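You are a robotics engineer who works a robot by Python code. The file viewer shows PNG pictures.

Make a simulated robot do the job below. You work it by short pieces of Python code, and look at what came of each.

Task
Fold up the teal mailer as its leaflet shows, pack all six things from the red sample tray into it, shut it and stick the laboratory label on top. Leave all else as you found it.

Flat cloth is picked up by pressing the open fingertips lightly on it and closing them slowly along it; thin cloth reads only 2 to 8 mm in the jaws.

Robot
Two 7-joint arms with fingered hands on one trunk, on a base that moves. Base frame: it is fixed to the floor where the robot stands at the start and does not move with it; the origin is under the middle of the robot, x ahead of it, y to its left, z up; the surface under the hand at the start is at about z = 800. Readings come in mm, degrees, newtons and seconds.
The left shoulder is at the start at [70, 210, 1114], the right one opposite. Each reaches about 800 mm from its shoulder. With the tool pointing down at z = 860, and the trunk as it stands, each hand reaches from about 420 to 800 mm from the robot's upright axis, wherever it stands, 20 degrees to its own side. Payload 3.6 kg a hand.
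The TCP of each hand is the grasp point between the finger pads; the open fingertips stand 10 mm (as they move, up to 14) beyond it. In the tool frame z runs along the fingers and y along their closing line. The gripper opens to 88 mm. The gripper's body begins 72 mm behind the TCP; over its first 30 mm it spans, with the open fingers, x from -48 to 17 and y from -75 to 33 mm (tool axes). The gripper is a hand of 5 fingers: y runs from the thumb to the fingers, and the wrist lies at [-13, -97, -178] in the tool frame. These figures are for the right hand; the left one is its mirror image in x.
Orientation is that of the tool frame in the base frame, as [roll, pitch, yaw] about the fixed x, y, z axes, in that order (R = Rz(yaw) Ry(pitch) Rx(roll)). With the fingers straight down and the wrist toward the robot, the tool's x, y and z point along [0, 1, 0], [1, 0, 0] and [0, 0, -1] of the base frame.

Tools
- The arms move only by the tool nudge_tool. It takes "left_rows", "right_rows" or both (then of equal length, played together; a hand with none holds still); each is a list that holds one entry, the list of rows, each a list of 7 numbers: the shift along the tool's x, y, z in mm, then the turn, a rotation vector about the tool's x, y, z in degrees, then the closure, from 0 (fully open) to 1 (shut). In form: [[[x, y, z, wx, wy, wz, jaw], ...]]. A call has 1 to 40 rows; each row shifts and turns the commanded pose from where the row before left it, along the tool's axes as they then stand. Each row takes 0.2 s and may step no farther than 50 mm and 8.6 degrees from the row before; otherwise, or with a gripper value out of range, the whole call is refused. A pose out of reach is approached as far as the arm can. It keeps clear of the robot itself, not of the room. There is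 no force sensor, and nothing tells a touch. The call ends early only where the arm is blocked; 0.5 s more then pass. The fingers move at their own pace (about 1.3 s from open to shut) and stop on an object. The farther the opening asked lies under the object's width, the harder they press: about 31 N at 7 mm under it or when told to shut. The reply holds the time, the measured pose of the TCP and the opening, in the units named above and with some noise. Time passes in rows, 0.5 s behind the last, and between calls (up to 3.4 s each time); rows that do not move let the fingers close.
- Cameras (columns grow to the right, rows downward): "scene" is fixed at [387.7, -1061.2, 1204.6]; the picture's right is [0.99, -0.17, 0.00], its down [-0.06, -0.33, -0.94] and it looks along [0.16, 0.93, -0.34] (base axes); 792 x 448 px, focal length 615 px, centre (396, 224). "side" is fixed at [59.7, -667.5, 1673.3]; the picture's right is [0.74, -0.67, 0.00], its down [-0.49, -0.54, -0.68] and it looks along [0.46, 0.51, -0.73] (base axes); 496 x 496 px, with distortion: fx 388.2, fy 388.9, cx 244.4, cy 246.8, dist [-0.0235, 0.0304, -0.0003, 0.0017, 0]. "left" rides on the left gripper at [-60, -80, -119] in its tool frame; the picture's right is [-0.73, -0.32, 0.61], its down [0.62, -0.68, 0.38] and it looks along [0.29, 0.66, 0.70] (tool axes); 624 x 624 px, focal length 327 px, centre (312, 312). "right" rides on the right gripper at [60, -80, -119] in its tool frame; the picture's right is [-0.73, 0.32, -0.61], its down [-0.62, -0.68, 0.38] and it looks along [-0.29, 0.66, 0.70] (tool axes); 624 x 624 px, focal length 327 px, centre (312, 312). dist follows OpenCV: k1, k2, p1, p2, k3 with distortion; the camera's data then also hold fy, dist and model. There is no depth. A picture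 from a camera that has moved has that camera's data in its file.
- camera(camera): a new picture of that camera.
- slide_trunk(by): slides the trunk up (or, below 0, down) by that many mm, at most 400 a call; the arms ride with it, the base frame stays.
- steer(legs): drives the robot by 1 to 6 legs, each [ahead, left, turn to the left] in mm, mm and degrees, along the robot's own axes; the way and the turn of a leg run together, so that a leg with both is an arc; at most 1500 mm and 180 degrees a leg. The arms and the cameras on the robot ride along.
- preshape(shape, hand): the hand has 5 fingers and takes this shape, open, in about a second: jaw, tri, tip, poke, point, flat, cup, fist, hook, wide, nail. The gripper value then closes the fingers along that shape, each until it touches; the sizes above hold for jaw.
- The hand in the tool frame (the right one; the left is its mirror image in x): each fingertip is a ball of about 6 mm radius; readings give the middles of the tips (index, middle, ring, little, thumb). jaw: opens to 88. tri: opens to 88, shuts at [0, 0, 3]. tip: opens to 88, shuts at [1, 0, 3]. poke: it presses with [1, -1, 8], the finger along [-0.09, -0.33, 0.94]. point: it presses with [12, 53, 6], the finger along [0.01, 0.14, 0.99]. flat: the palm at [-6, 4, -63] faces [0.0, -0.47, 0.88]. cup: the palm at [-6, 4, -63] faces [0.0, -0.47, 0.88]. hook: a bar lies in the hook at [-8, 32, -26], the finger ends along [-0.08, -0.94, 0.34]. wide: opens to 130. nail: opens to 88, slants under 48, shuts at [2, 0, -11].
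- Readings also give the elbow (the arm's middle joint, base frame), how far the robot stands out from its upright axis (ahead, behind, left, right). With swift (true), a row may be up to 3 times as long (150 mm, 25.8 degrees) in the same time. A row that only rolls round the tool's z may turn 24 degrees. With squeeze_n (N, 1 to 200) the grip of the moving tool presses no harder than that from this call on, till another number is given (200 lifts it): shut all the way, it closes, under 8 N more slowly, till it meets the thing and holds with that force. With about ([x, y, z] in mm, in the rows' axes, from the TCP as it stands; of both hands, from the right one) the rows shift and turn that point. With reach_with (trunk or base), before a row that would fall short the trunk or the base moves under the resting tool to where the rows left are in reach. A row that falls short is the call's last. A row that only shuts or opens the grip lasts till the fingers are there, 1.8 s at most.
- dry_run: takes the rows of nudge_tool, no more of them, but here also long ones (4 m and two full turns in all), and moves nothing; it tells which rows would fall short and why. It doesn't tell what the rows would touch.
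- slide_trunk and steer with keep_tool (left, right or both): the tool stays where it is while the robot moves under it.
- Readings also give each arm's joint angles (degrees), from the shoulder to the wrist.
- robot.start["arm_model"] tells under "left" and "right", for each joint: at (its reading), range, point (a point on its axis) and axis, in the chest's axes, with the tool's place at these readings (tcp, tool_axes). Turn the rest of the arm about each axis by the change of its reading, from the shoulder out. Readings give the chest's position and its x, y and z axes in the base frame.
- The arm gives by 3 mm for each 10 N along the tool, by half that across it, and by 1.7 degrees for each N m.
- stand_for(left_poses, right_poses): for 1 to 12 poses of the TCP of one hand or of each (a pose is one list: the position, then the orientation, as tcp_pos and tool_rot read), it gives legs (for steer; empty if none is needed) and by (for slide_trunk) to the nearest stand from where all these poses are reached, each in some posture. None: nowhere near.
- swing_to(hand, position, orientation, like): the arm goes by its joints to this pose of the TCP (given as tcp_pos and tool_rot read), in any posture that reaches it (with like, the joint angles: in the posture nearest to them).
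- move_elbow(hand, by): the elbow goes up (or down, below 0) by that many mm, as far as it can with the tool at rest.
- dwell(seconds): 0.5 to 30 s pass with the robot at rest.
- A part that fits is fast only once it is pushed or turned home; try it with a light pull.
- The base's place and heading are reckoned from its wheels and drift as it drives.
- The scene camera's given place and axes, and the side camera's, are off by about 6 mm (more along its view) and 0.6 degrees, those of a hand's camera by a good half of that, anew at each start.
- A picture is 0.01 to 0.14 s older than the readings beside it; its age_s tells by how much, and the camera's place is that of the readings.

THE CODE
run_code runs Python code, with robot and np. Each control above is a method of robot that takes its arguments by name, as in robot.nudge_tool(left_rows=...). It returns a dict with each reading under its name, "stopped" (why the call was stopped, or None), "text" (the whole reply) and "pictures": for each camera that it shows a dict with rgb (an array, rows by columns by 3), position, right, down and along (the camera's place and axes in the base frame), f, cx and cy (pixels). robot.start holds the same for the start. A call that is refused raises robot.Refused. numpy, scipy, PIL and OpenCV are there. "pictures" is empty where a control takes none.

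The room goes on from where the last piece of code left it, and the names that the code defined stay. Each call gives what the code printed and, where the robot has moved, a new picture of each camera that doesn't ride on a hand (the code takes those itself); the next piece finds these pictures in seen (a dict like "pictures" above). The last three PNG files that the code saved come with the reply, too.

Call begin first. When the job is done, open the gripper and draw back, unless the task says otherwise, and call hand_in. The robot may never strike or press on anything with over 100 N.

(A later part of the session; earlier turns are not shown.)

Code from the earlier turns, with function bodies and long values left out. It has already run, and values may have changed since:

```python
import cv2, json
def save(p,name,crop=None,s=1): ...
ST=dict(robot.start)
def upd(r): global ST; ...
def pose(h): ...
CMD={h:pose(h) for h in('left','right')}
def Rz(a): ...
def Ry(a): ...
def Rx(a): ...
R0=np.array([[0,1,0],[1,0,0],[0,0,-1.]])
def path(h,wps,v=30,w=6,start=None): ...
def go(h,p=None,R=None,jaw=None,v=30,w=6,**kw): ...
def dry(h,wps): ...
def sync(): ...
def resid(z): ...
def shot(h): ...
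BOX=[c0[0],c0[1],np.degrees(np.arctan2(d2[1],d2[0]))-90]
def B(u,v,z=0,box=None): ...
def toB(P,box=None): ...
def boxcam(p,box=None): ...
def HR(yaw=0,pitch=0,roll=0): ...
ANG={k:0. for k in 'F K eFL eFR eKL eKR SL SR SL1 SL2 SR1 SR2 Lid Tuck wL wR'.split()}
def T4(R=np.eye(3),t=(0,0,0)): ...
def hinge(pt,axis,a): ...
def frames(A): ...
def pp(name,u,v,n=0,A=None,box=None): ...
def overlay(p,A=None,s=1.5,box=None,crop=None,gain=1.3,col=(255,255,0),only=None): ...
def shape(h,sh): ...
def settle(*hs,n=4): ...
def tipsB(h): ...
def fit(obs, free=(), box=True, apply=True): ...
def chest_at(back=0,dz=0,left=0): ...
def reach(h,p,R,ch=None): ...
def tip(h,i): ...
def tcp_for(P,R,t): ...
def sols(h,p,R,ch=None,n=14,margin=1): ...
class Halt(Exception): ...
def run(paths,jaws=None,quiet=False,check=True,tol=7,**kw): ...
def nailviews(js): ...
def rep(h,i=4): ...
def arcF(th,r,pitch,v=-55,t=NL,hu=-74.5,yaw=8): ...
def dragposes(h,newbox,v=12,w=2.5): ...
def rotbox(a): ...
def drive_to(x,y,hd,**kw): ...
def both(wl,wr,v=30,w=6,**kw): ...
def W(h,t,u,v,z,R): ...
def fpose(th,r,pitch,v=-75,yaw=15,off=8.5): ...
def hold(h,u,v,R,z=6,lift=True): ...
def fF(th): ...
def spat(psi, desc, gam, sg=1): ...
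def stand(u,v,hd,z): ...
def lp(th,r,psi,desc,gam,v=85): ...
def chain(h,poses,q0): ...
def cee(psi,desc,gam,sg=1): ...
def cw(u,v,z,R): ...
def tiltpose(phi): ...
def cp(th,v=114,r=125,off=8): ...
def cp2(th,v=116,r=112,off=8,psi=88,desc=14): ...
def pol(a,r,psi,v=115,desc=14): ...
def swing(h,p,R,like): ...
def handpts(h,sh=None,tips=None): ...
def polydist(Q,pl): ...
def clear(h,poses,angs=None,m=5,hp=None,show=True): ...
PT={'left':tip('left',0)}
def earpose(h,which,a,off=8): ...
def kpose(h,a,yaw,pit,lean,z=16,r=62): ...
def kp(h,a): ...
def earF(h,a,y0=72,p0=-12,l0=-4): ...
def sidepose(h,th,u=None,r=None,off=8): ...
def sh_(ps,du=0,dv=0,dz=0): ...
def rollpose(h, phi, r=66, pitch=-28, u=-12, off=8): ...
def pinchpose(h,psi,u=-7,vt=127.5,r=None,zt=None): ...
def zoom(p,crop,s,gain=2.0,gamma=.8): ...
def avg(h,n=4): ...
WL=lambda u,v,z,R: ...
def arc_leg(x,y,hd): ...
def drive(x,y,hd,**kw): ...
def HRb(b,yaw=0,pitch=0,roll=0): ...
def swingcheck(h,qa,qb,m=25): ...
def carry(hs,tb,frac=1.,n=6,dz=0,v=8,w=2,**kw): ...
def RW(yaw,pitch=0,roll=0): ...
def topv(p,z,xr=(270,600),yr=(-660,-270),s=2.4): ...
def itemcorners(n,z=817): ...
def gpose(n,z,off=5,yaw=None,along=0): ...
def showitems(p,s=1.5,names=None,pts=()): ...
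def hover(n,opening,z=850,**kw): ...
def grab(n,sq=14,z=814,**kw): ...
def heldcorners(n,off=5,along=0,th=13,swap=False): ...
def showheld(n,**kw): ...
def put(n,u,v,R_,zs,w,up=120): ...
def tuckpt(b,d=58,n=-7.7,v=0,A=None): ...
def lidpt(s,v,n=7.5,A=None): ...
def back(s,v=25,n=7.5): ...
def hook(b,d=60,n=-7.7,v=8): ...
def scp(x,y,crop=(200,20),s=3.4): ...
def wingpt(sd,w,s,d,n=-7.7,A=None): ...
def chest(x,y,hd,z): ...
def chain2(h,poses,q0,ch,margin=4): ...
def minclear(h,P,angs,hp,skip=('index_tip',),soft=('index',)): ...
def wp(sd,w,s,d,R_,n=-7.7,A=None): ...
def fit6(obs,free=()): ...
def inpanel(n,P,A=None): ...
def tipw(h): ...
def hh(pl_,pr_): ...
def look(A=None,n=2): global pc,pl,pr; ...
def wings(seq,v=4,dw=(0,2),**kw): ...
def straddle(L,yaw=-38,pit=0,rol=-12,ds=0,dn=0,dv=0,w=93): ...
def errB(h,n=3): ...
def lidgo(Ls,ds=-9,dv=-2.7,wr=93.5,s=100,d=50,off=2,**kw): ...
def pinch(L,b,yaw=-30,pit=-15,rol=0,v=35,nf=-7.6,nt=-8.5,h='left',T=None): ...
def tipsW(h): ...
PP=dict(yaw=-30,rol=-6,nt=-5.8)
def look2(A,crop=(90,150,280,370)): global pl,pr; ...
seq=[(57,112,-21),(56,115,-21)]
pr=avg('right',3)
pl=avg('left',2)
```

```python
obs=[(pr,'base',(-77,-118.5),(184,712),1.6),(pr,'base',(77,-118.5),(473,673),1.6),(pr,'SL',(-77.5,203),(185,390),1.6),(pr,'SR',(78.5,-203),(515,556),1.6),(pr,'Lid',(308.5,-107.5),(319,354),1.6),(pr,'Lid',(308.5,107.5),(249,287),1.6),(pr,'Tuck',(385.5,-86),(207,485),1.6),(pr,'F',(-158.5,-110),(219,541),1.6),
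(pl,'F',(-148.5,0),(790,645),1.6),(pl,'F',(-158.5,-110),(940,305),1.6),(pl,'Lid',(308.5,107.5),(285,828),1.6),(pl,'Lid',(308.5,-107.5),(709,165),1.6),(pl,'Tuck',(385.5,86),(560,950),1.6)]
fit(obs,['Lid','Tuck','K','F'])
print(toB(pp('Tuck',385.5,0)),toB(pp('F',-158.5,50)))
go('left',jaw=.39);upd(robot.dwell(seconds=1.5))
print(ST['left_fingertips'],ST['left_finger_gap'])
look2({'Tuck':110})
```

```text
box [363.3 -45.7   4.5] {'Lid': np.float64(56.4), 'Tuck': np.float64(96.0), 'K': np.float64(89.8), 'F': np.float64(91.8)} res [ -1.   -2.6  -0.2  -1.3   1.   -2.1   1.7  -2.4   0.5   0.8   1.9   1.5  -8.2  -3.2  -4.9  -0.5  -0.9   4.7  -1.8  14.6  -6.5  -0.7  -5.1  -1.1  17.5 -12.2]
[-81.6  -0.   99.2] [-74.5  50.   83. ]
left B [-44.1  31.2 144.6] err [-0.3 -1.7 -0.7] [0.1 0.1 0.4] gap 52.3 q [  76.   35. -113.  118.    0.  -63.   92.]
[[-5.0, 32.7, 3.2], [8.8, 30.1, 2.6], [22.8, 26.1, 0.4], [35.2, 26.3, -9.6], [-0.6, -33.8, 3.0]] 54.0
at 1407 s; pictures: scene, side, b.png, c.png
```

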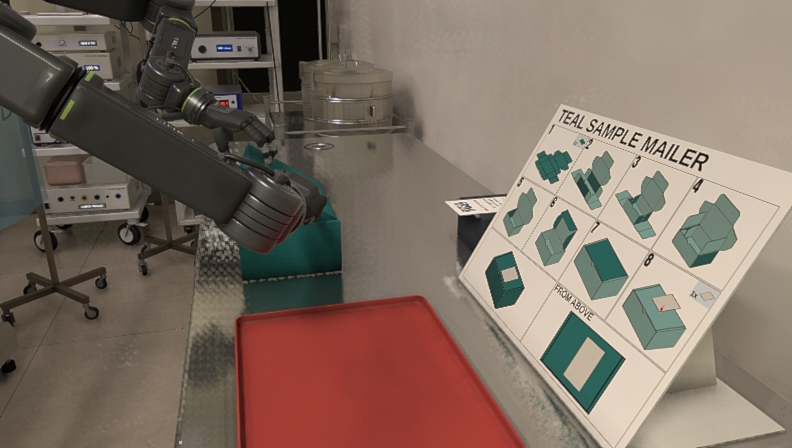

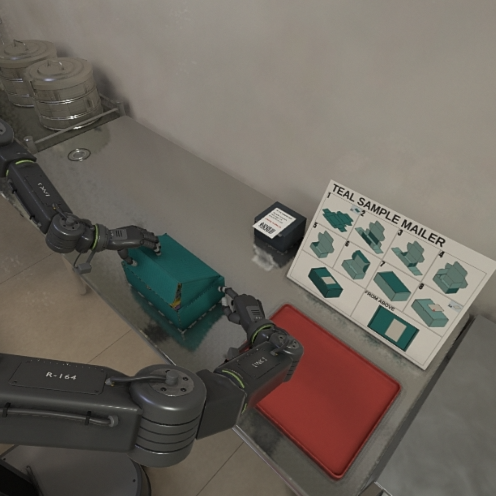

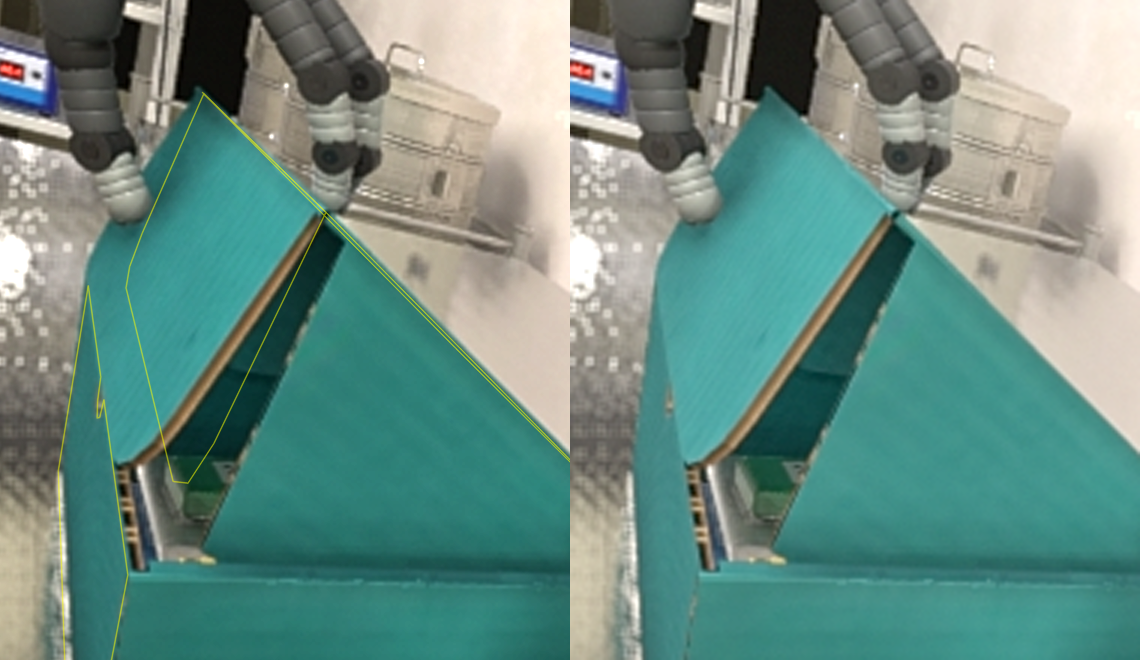

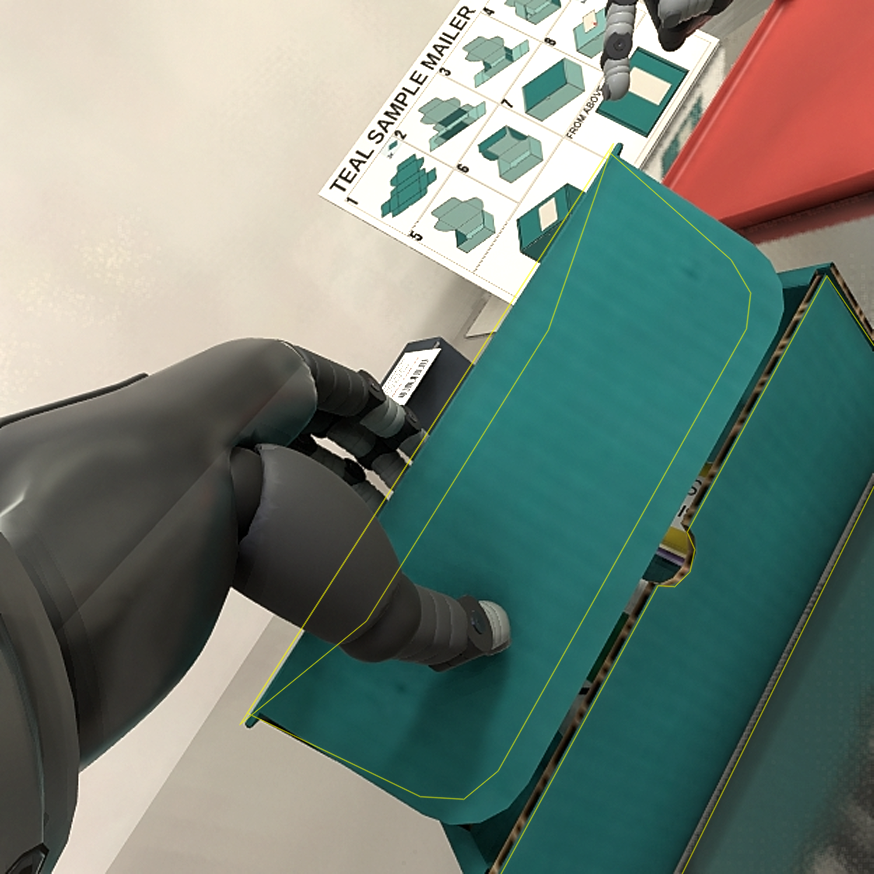

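```python
go('left',jaw=.49);upd(robot.dwell(seconds=1.5))
print(ST['left_fingertips'],ST['left_finger_gap'])
look2({'Lid':55.5,'Tuck':107})
```

```text
left B [-44.2  31.  144.9] err [-0.3 -1.9 -0.4] [0.1 0.1 0.5] gap 51.7 q [  76.   35. -113.  118.    0.  -63.   92.]
[[-5.1, 31.4, 3.0], [9.4, 29.1, 3.0], [22.8, 26.1, 0.4], [35.2, 26.3, -9.6], [-1.8, -32.9, 2.7]] 51.2
at 1409 s; pictures: scene, side, b.png, c.png
```

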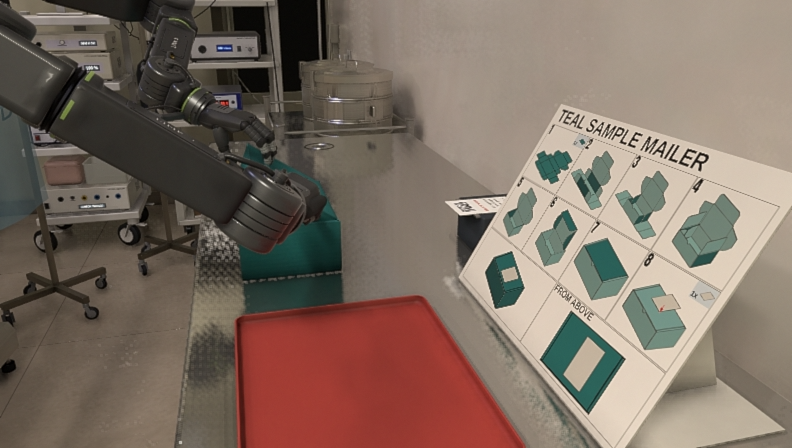

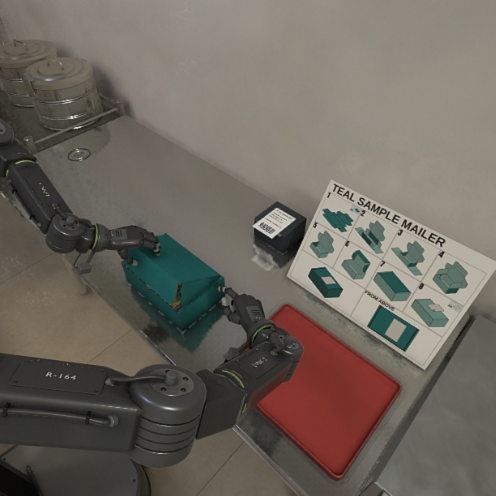

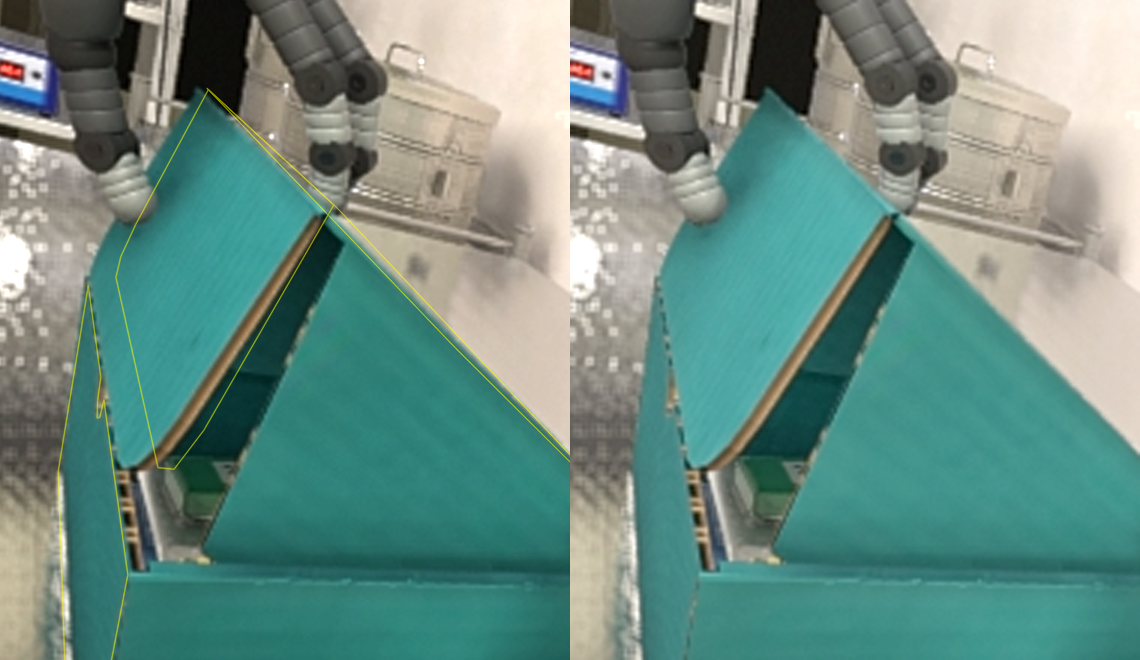

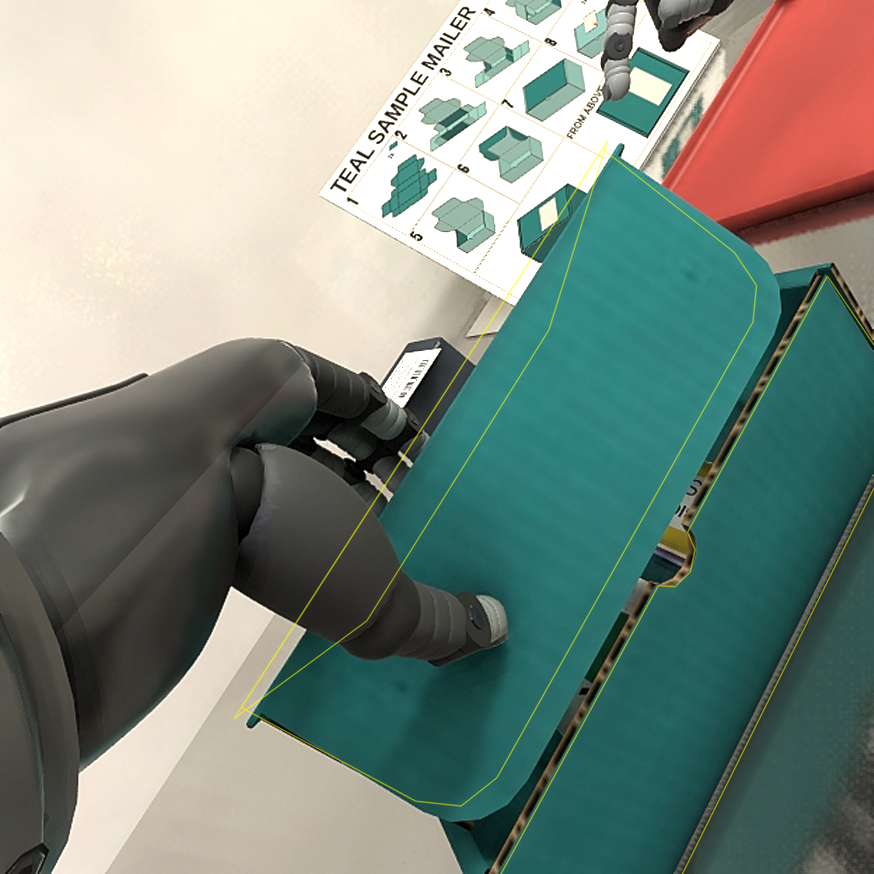

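```python
for i in range(3):
    upd(robot.dwell(seconds=1));print(ST['left_fingertips'][0],ST['left_fingertips'][4],ST['left_finger_gap'])
Rt=None
for yaw,pit,rol in ((30,-45,0),(20,-40,0),(30,-30,0),(15,-30,10),(30,-55,-10),(10,-45,15),(0,-40,20)):
    R_=HR(yaw,pit,rol);A={'Lid':57,'Tuck':108}
    P=(tcp_for(tuckpt(108,58,-7.5,-55,{'Lid':57}),R_,PT['right']),R_)
    print(yaw,pit,rol,hh(pose('left'),P),[(c[0],c[1]) for c in chain('right',[P],ST['right_joint angles'])]);clear('right',[P],[A],m=10)
```

```text
[-5.1, 31.4, 3.0] [-1.8, -32.9, 2.7] 51.2
[-5.1, 31.4, 3.0] [-1.8, -32.9, 2.7] 51.2
[-5.1, 31.4, 3.0] [-1.8, -32.9, 2.7] 51.1
30 -45 0 (79, 'index_tip', 'index_tip') [(array([  57.,   47., -119.,  106.,  111.,   53.,  -46.]), np.float64(0.0))]
right 1 poses; index_tip/Tuck:-1.1@0, index/Tuck:2.4@0
20 -40 0 (79, 'index_tip', 'index') [(array([  63.,   42., -126.,  112.,  130.,   66.,  -56.]), np.float64(0.0))]
right 1 poses; index_tip/Tuck:-1.1@0, index/Tuck:2.3@0
30 -30 0 (77, 'index_tip', 'index') [(array([ 39.,  54., -87., 116., -34., -32.,  92.]), np.float64(0.0))]
right 1 poses; index_tip/Tuck:-1.2@0, index/Tuck:1.3@0
15 -30 10 (78, 'index_tip', 'index') [(array([ 35.,  52., -87., 117., -36., -42., 101.]), np.float64(0.0))]
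right 1 poses; index_tip/Tuck:-1.2@0, index/Tuck:1.2@0
30 -55 -10 (79, 'index_tip', 'index_tip') [(array([  41.,   43., -106.,   99.,  101.,   62.,  -53.]), np.float64(0.0))]
right 1 poses; index_tip/Tuck:-0.9@0, index/Tuck:3.5@0
10 -45 15 (79, 'index_tip', 'index_tip') [(array([  51.,   44., -116.,  106.,  117.,   62.,  -43.]), np.float64(0.0))]
right 1 poses; index_tip/Tuck:-1.1@0, index/Tuck:2.3@0
0 -40 20 (79, 'index_tip', 'index_tip') [(array([  52.,   42., -116.,  110.,  127.,   68.,  -45.]), np.float64(0.0))]
right 1 poses; index_tip/Tuck:-1.1@0, index/Tuck:2.1@0
at 1412 s; pictures: scene, side
```

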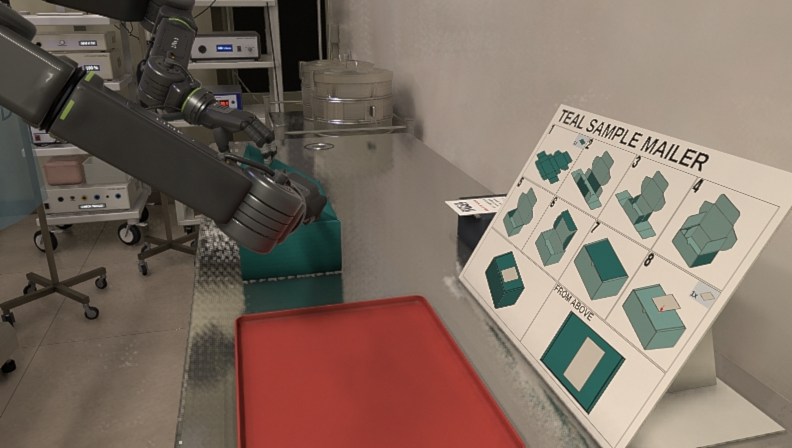

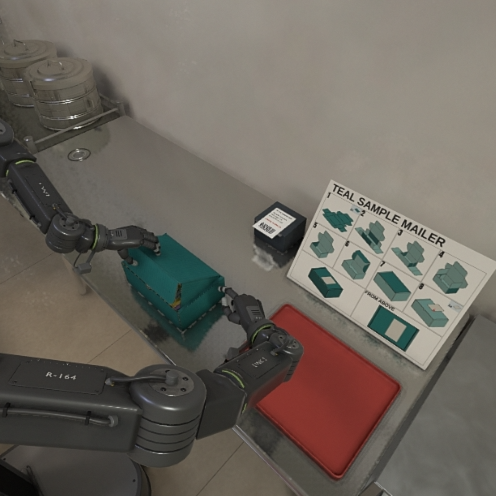

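```python
ANG.update(Lid=56.6,Tuck=101)
Rt=HR(35,-32,0)
def tp(L,b,d=52,v=-8,n=-7.5): return (tcp_for(tuckpt(b,d,n,v,{'Lid':L}),Rt,PT['right']),Rt)
wr=[W('right',PT['right'],-70,-185,160,HR(42,-30,20)),W('right',PT['right'],-125,-110,140,Rt),tp(56.6,101,n=-35),tp(56.6,101,n=-13)]
P=path('right',wr,10,4)
clear('right',P,m=10);print(min(hh(pose('left'),p_) for p_ in P))
print(dry('right',wr+[tp(56.6,110),tp(64,108)])['text'][:60])
```

```text
right 33 poses; index_tip/Tuck:4.4@32, index/Tuck:7.6@32
(40, 'thumb_tip', 'index_tip')
every row is in reach
right fingertips at the last pose, as now bent (base frame): [[294.0, -59.0, 899.0], [248.0, -123.0, 908.0], [254.0, -135.0, 911.0], [258.0, -145.0, 915.0], [264.0, -80.0, 904.0]]
every row is in reach
right fingertips at the last pose, as
at 1412 s; pictures: scene, side
```

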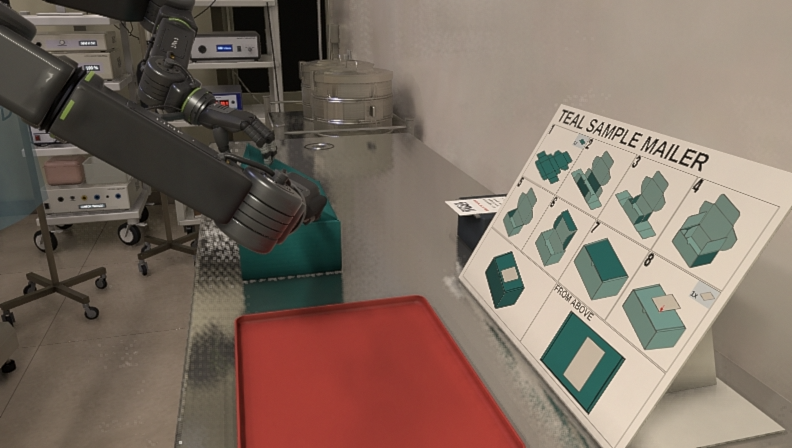

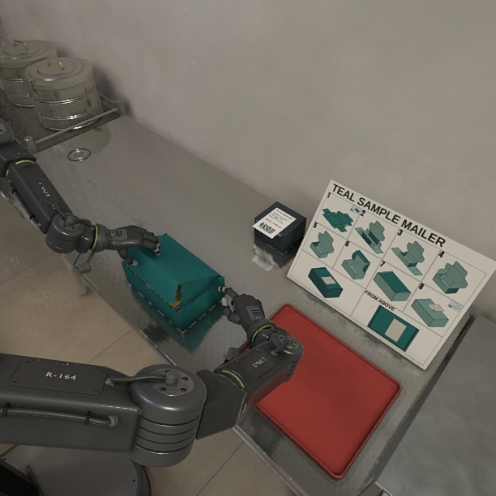

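```python
run({'right':path('right',wr[:3],20,5)})
run({'right':path('right',[wr[3],tp(56.6,101),tp(56.6,105),tp(56.6,109)],2,5)})
upd(robot.dwell(seconds=1))
print(tipsB('right')[0],ST['left_fingertips'],ST['left_finger_gap'])
look({'Lid':57,'Tuck':108})
```

```text
right B [-127.9  -43.5  103.2] err [-0.2  0.2 -1.3] [ 0.1 -0.2  0.2] gap 80.7 q [ -8.  30. -31. 121.  20. -27.   2.]
right B [-96.3 -43.6  88.8] err [-0.5  0.  -1.8] [ 0.3 -0.3  0.5] gap 0.0 q [ -1.  30. -34. 113.  23. -24.   1.]
[-66.3  -8.1 117.9] [[-4.7, 28.6, 2.1], [8.3, 27.7, 3.5], [24.6, 28.4, -1.0], [35.5, 30.2, -9.9], [0.8, -28.7, 1.5]] 44.7
at 1422 s; pictures: scene, side, b.png, c.png
```

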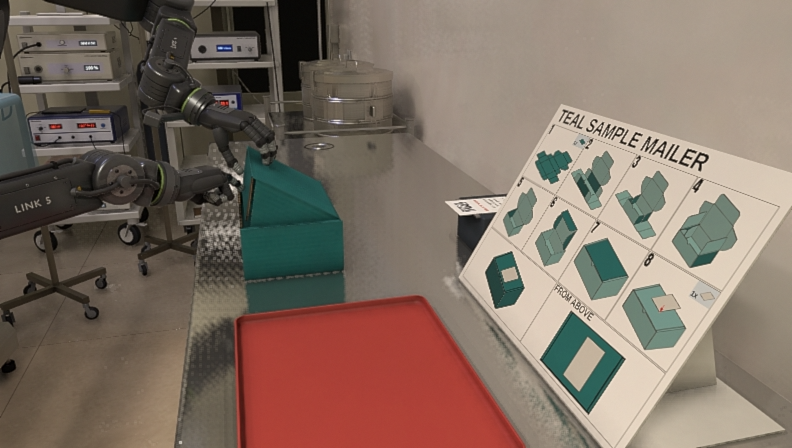

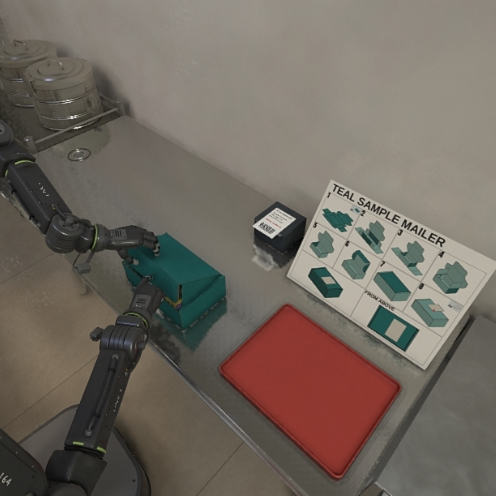

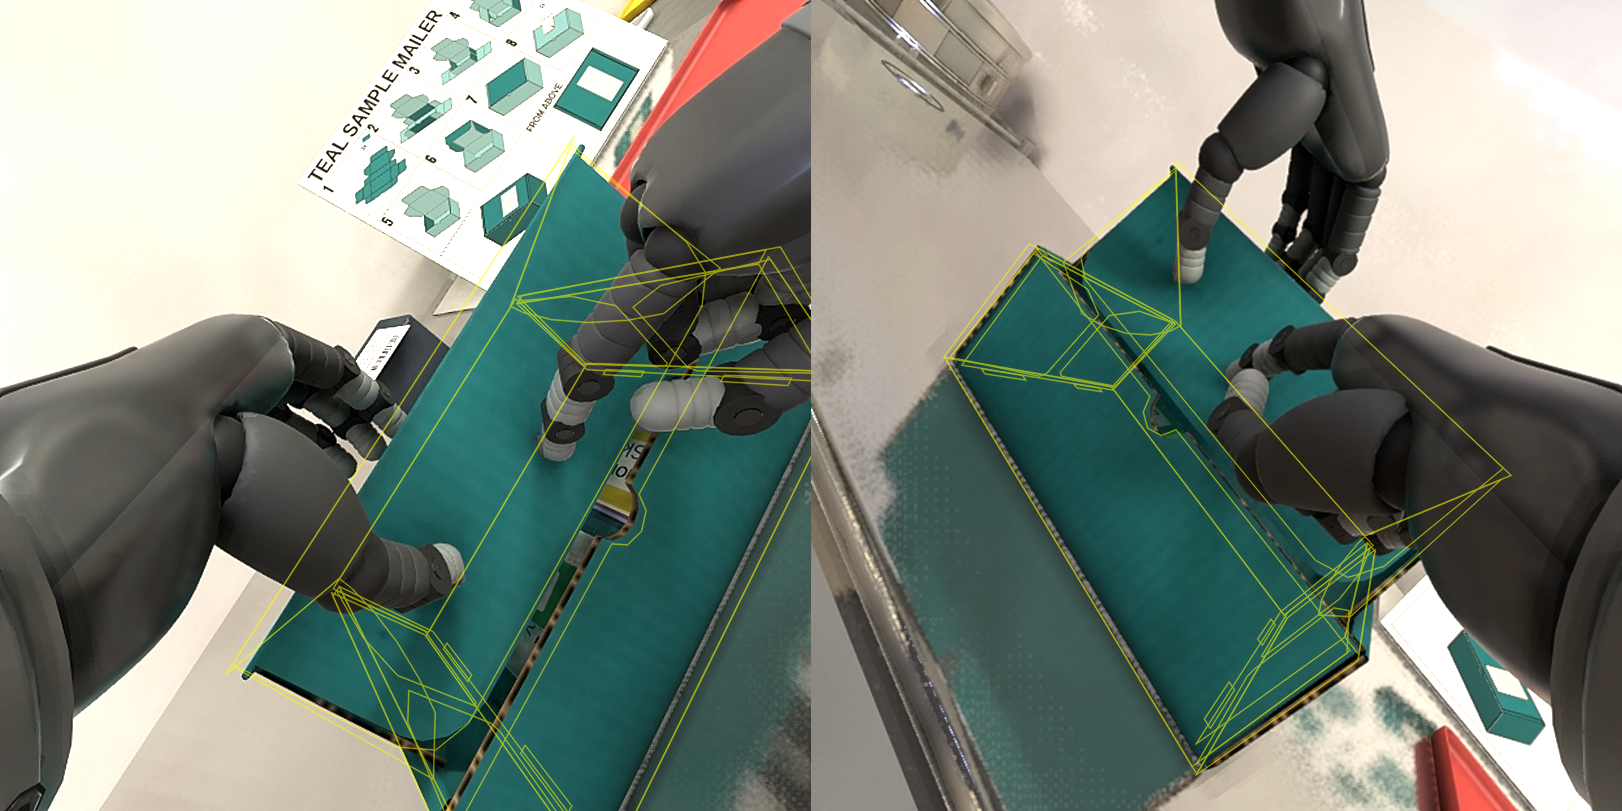

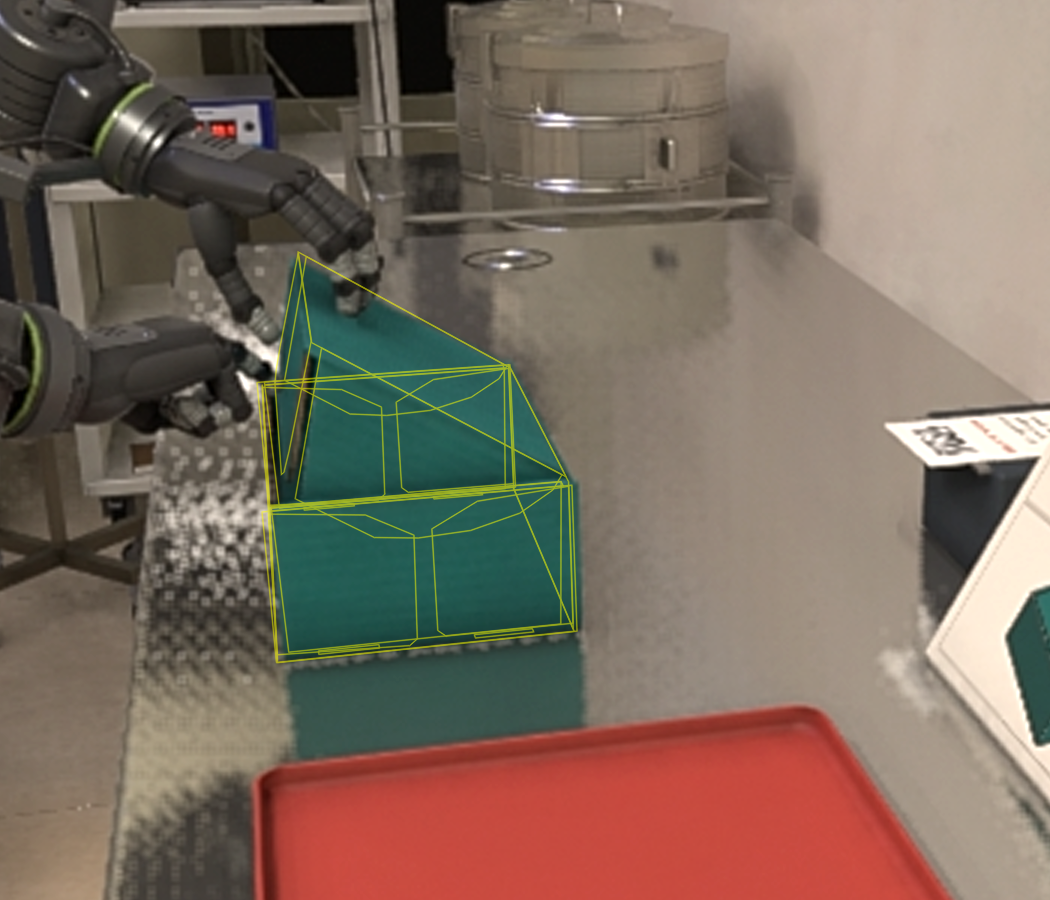

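```python
pc=avg('scene',6)
save(np.hstack([zoom(pc,(225,150,285,245),8,gain=1.6),cv2.resize(zoom(pr,(330,380,480,560),4,gain=2.6),(633,760))]),'a.png')
save(zoom(pl,(280,330,540,624),3.4,gain=2),'b.png')
```

```text
at 1422 s; pictures: a.png, b.png
```

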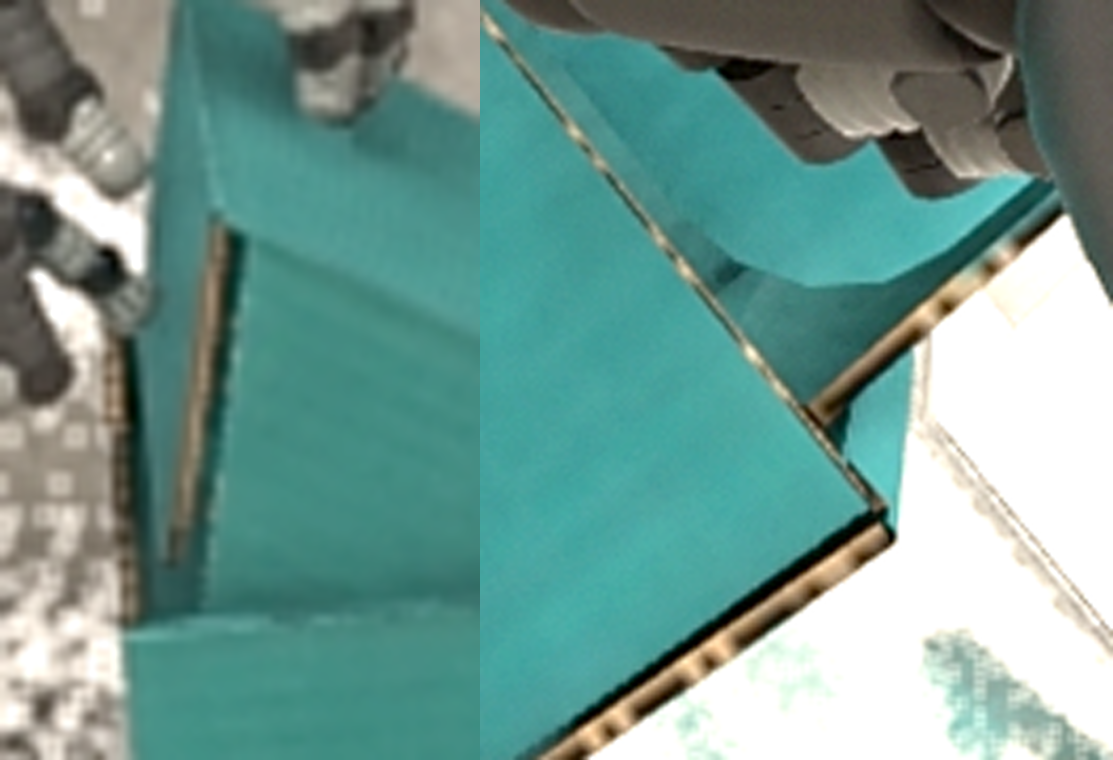

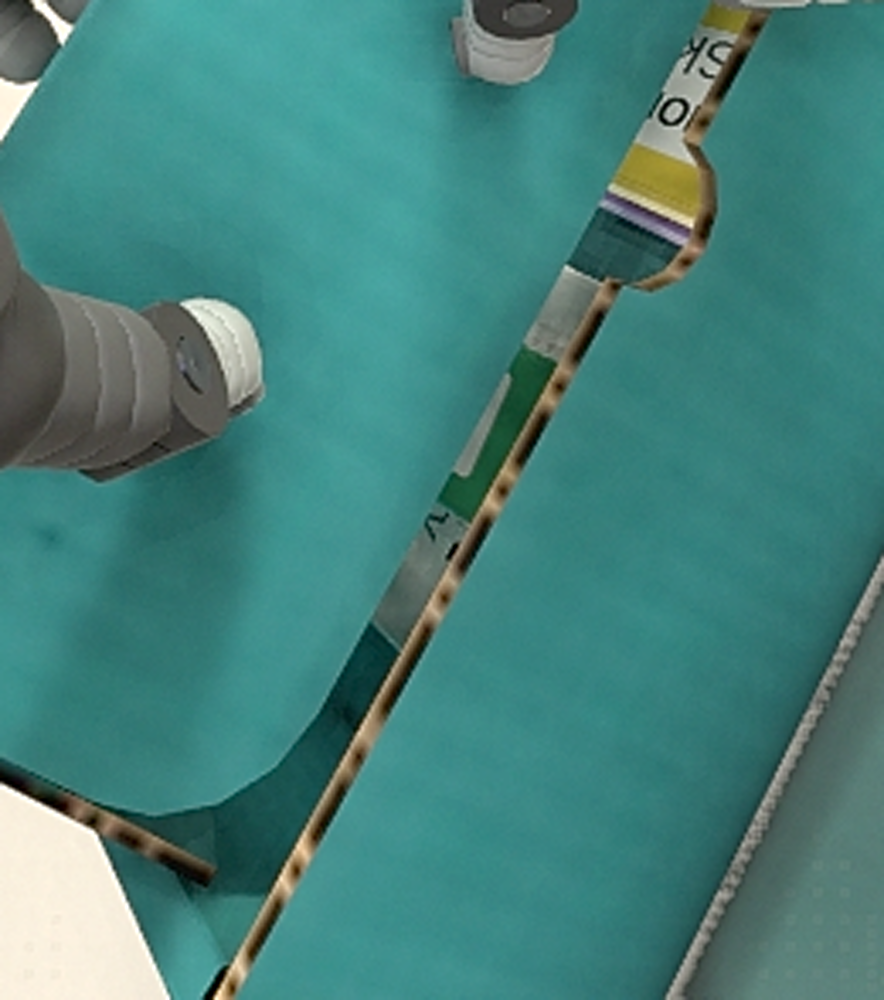

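```python
BOX[0]+=3.;ANG.update(Lid=59,Tuck=106)
def roth(ps,a,turn=True):
    H=pp('Lid',160.5,0);Rr_=Rz(BOX[2])@Ry(-a)@Rz(-BOX[2])
    return (H+Rr_@(ps[0]-H),Rr_@ps[1] if turn else ps[1])
def rotpt(ps,tip,a,frac=0):
    P=ps[0]+ps[1]@tip;P2=roth((P,ps[1]),a)[0];R2=roth(ps,a*frac)[1]
    return (P2-R2@tip,R2)
l0,r0=CMD['left'],CMD['right']
both([roth(l0,a) for a in (2.5,5,7)],[rotpt(r0,PT['right'],a) for a in (2.5,5,7)],2,2)
print(errB('left',2),tipsB('right')[0],ST['left_fingertips'])
look({'Lid':66,'Tuck':106},3)
save(zoom(pc,(215,140,305,250),8,gain=1.6),'c.png')
```

```text
left B [-54.2  33.5 129.5] err [-1.1  0.3 -0.2] [ 0.1 -0.2  0.5] gap 44.5 q [  70.   34. -114.  117.  -14.  -68.   95.]
right B [-100.1  -42.9   72.3] err [ 1.7  0.7 -0.2] [ 0.1 -0.3  0.4] gap 0.0 q [ -2.  30. -35. 110.  23. -21.  -0.]
[-1.   0.4 -0.2] [-70.4  -8.7  98.8] [[-5.7, 28.7, 2.9], [8.3, 27.7, 3.5], [24.6, 28.4, -1.0], [35.5, 30.2, -9.9], [0.8, -28.7, 1.5]]
at 1426 s; pictures: scene, side, b.png, c.png
```

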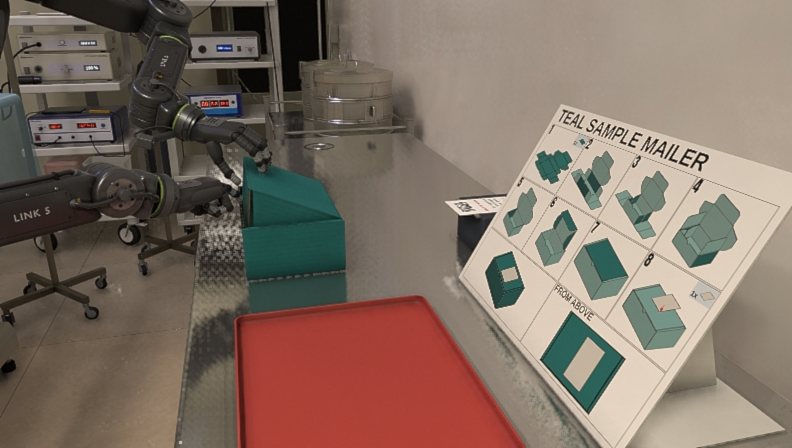

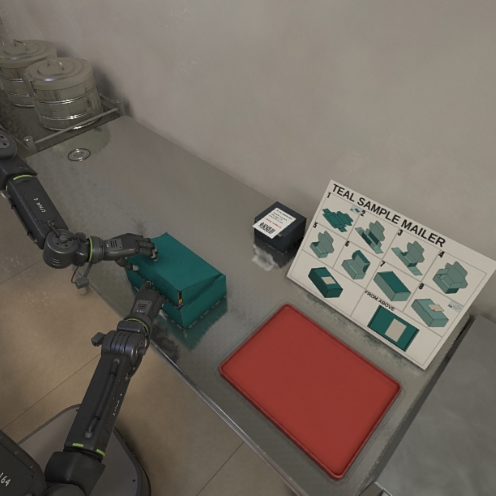

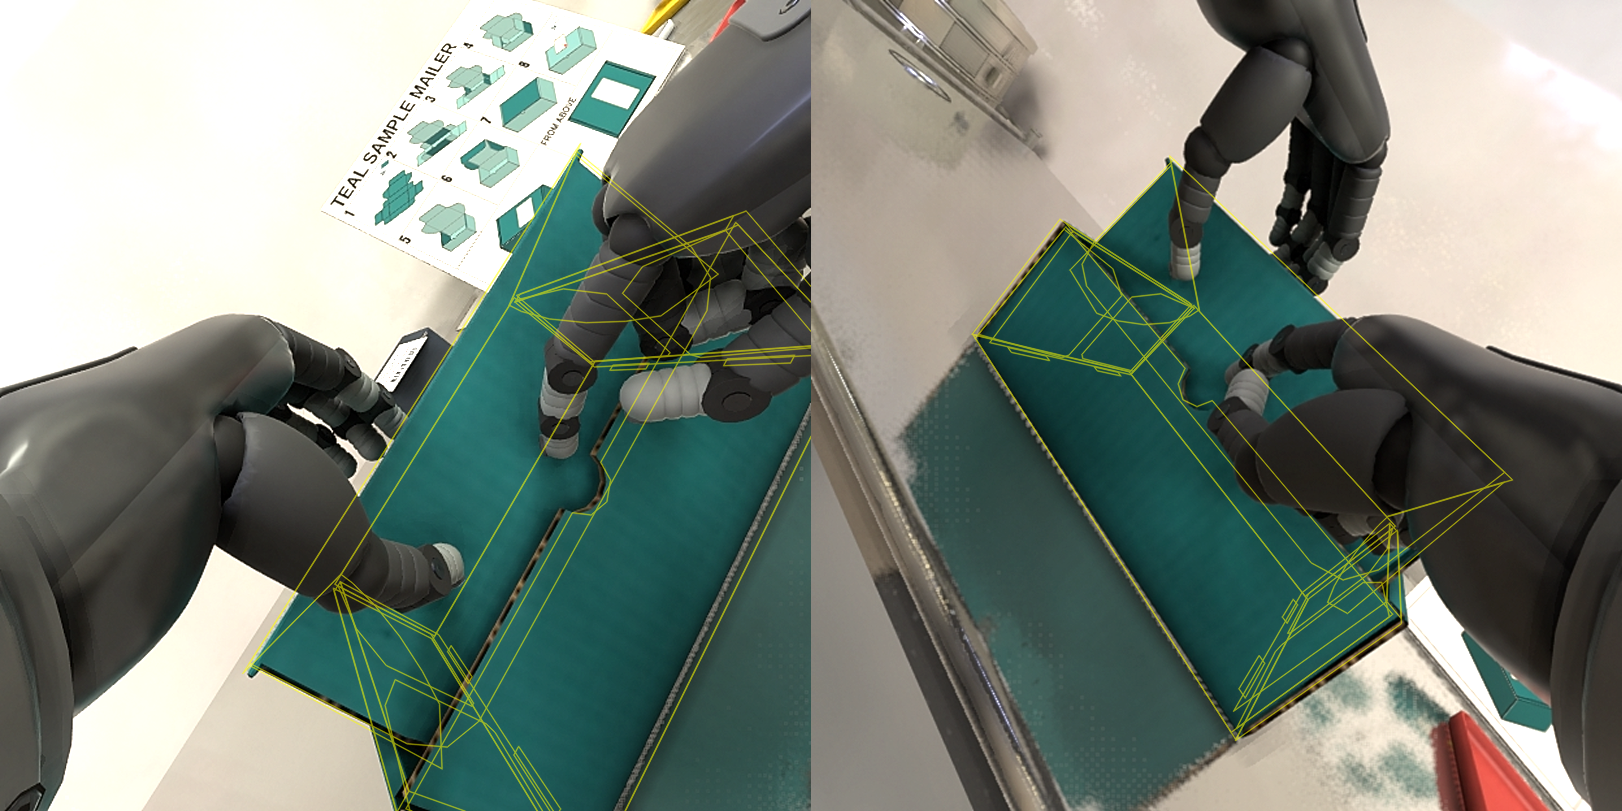

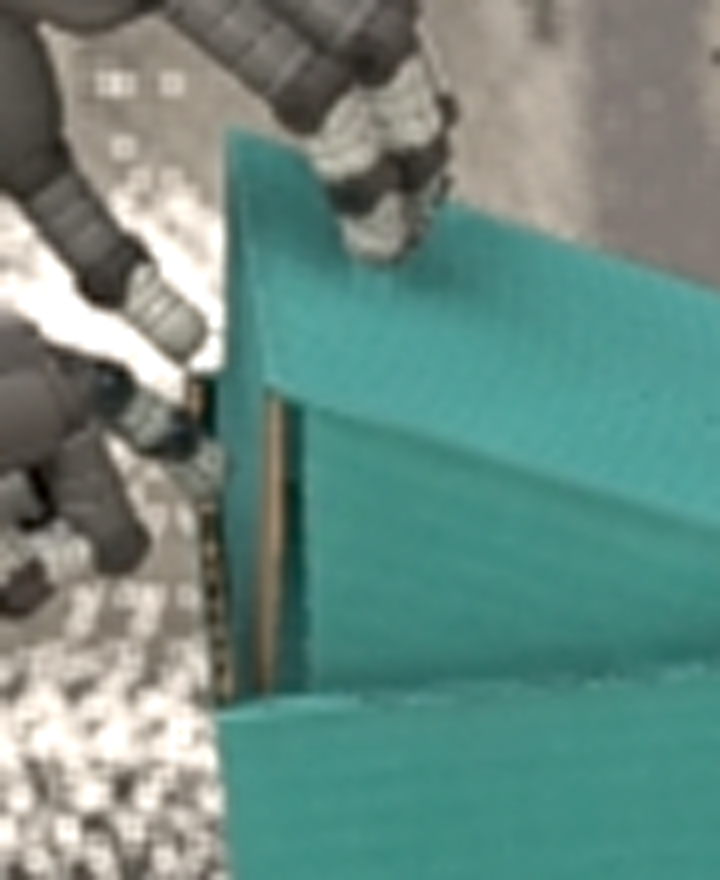

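```python
ANG.update(Lid=66,Tuck=104)
TL2=np.array(ST['left_fingertips'])
go('right',*sh_(CMD['right'],-14,0,4),v=3,quiet=True)
go('right',*sh_(CMD['right'],-25,-70,25),v=15,quiet=True)
I0=CMD['left'][0]+CMD['left'][1]@TL2[0];print(toB(I0),inpanel('Lid',I0))
def presspose(a,pit,dn=0):
    R_=Rz(BOX[2])@Ry(pit)@Rx(-6)@Rz(-28)@R0
    P=roth((I0,R_),a)[0]
    return (P-R_@TL2[0],R_)
seq=[(0.5,-22),(1,-14),(1.5,-6),(3,0),(6,2),(10,3)]
clear('left',[presspose(a,p_) for a,p_ in seq],[{'Lid':66+a,'Tuck':104-a*.6} for a,p_ in seq],m=8)
run({'left':path('left',[presspose(a,p_) for a,p_ in seq],2.5,2.5)})
print(errB('left',2),ST['left_fingertips'])
look({'Lid':75,'Tuck':99},2)
```

```text
[-32.8  14.3 139.4] [283.2  14.3  -4.4]
left 6 poses; index_tip/Lid:-3.9@0, middle_tip/Lid:-3.9@5, ring_tip/Lid:0.7@5, middle/Lid:1.2@5, index/Lid:1.3@5, thumb_tip/Tuck:5.2@0, ring/Lid:5.6@5
left B [-61.5  33.  123.8] err [1.7 0.1 2.3] [ 0.3 -0.4  0.2] gap 44.2 q [  82.   34. -113.  111.   33.  -48.   83.]
[ 1.8 -0.1  2.2] [[-4.8, 28.4, 4.6], [9.1, 28.0, 3.5], [24.6, 28.4, -1.0], [35.5, 30.2, -9.9], [0.8, -28.7, 1.5]]
at 1434 s; pictures: scene, side, b.png, c.png
```

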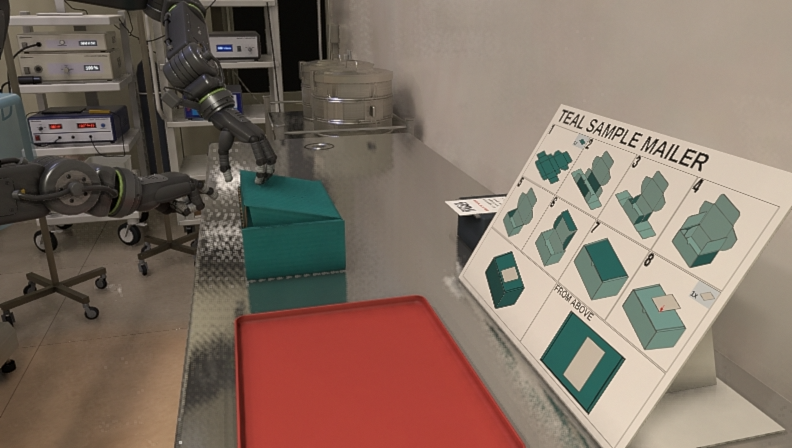

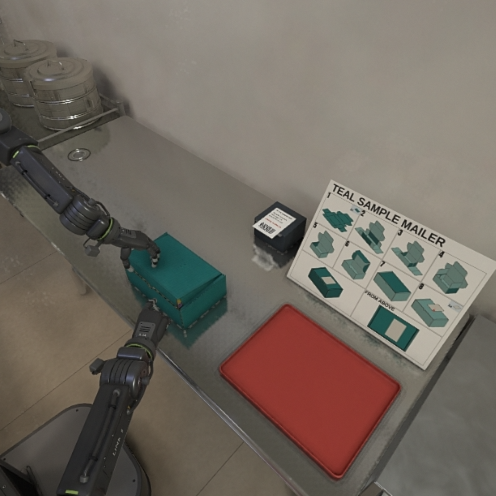

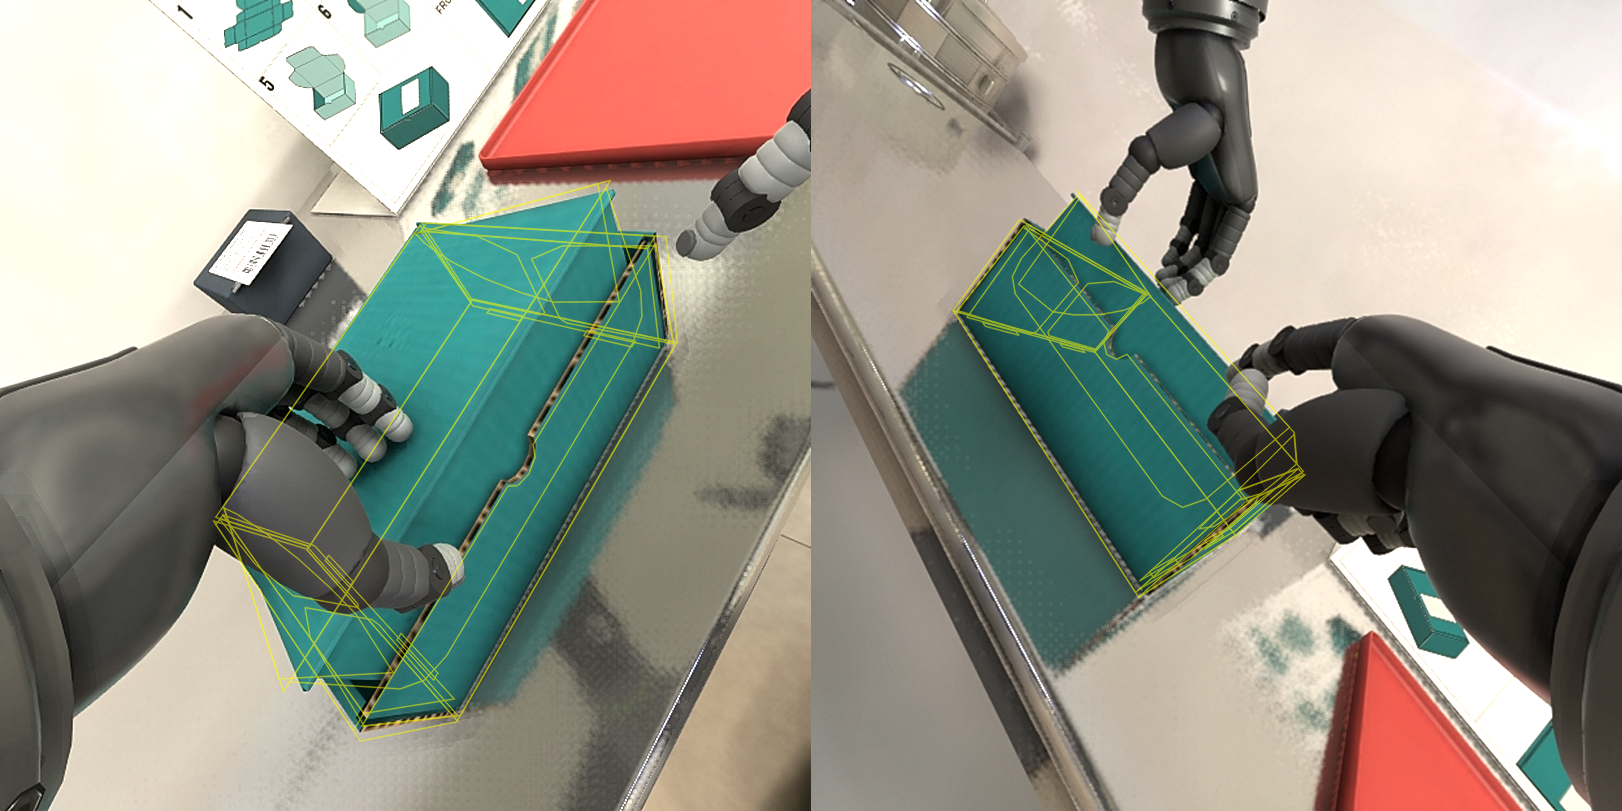

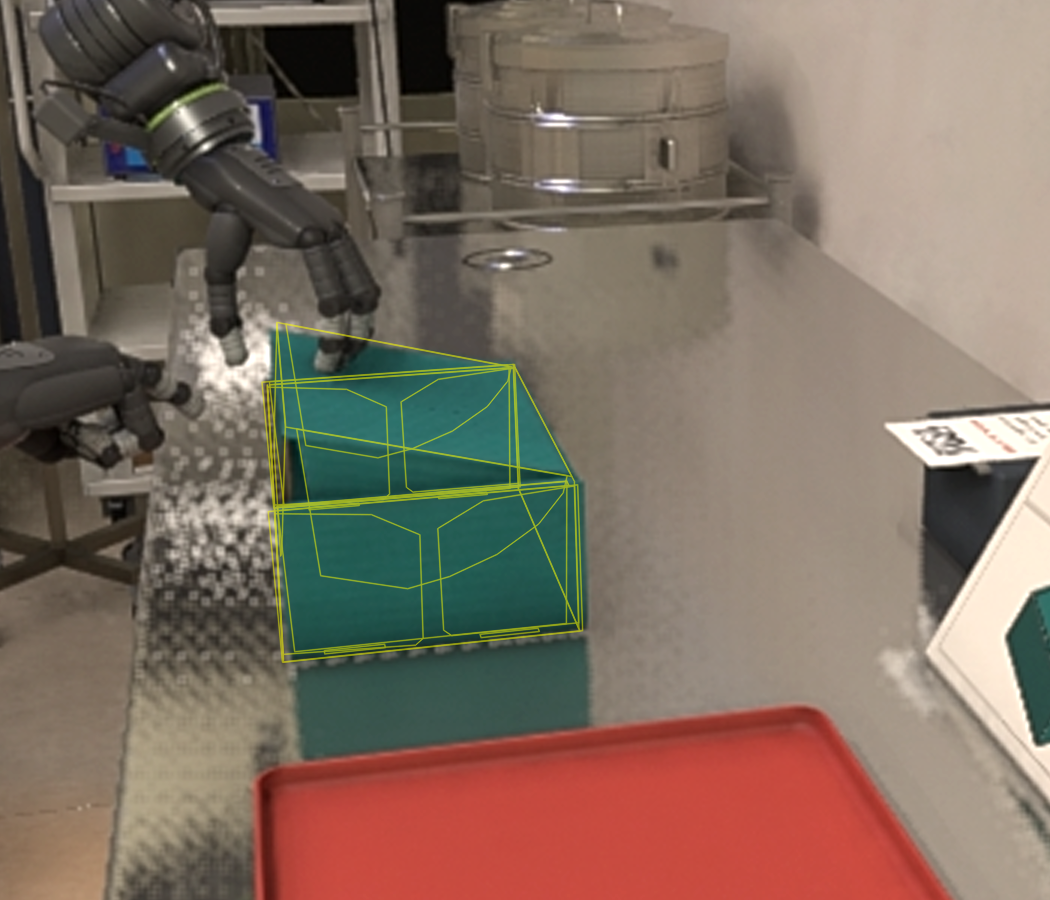

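```python
run({'left':path('left',[presspose(a,3) for a in (13,16,19)],3,2.5)},tol=9)
print(errB('left',2),tipsB('left')[:2])
for a in (21,23,25):
    run({'left':path('left',[presspose(a,3)],2,2.5)},tol=10,quiet=True)
    e=errB('left',2);print(a,e,tipsB('left')[:2].tolist())
    if e[2]>5: break
look({'Lid':90,'Tuck':90},2)
```

```text
left B [-66.8  31.6 104. ] err [ 0.4 -1.3  1.3] [ 0.3 -0.5  0.3] gap 43.9 q [  80.   33. -115.  110.   30.  -47.   86.]
[ 0.  -1.3  1.3] [[-44.8  13.4 101.6]
 [-38.7  26.6  98.7]]
21 [-0.6  0.1  1.1] [[-45.821628412671224, 14.760116314435892, 97.13089745654406], [-39.33411347272937, 28.017606583794723, 95.9016287056653]]
23 [1.1 0.4 2.5] [[-44.501966222528054, 14.956309341596823, 94.03089745654404], [-37.27637213256262, 27.678730177339958, 92.5206663069165]]
25 [-0.3 -0.8  3.3] [[-45.54573511794108, 14.246288450795836, 90.21889621355297], [-39.1272421744838, 27.815092917509777, 89.38793672063377]]
at 1444 s; pictures: scene, side, b.png, c.png
```

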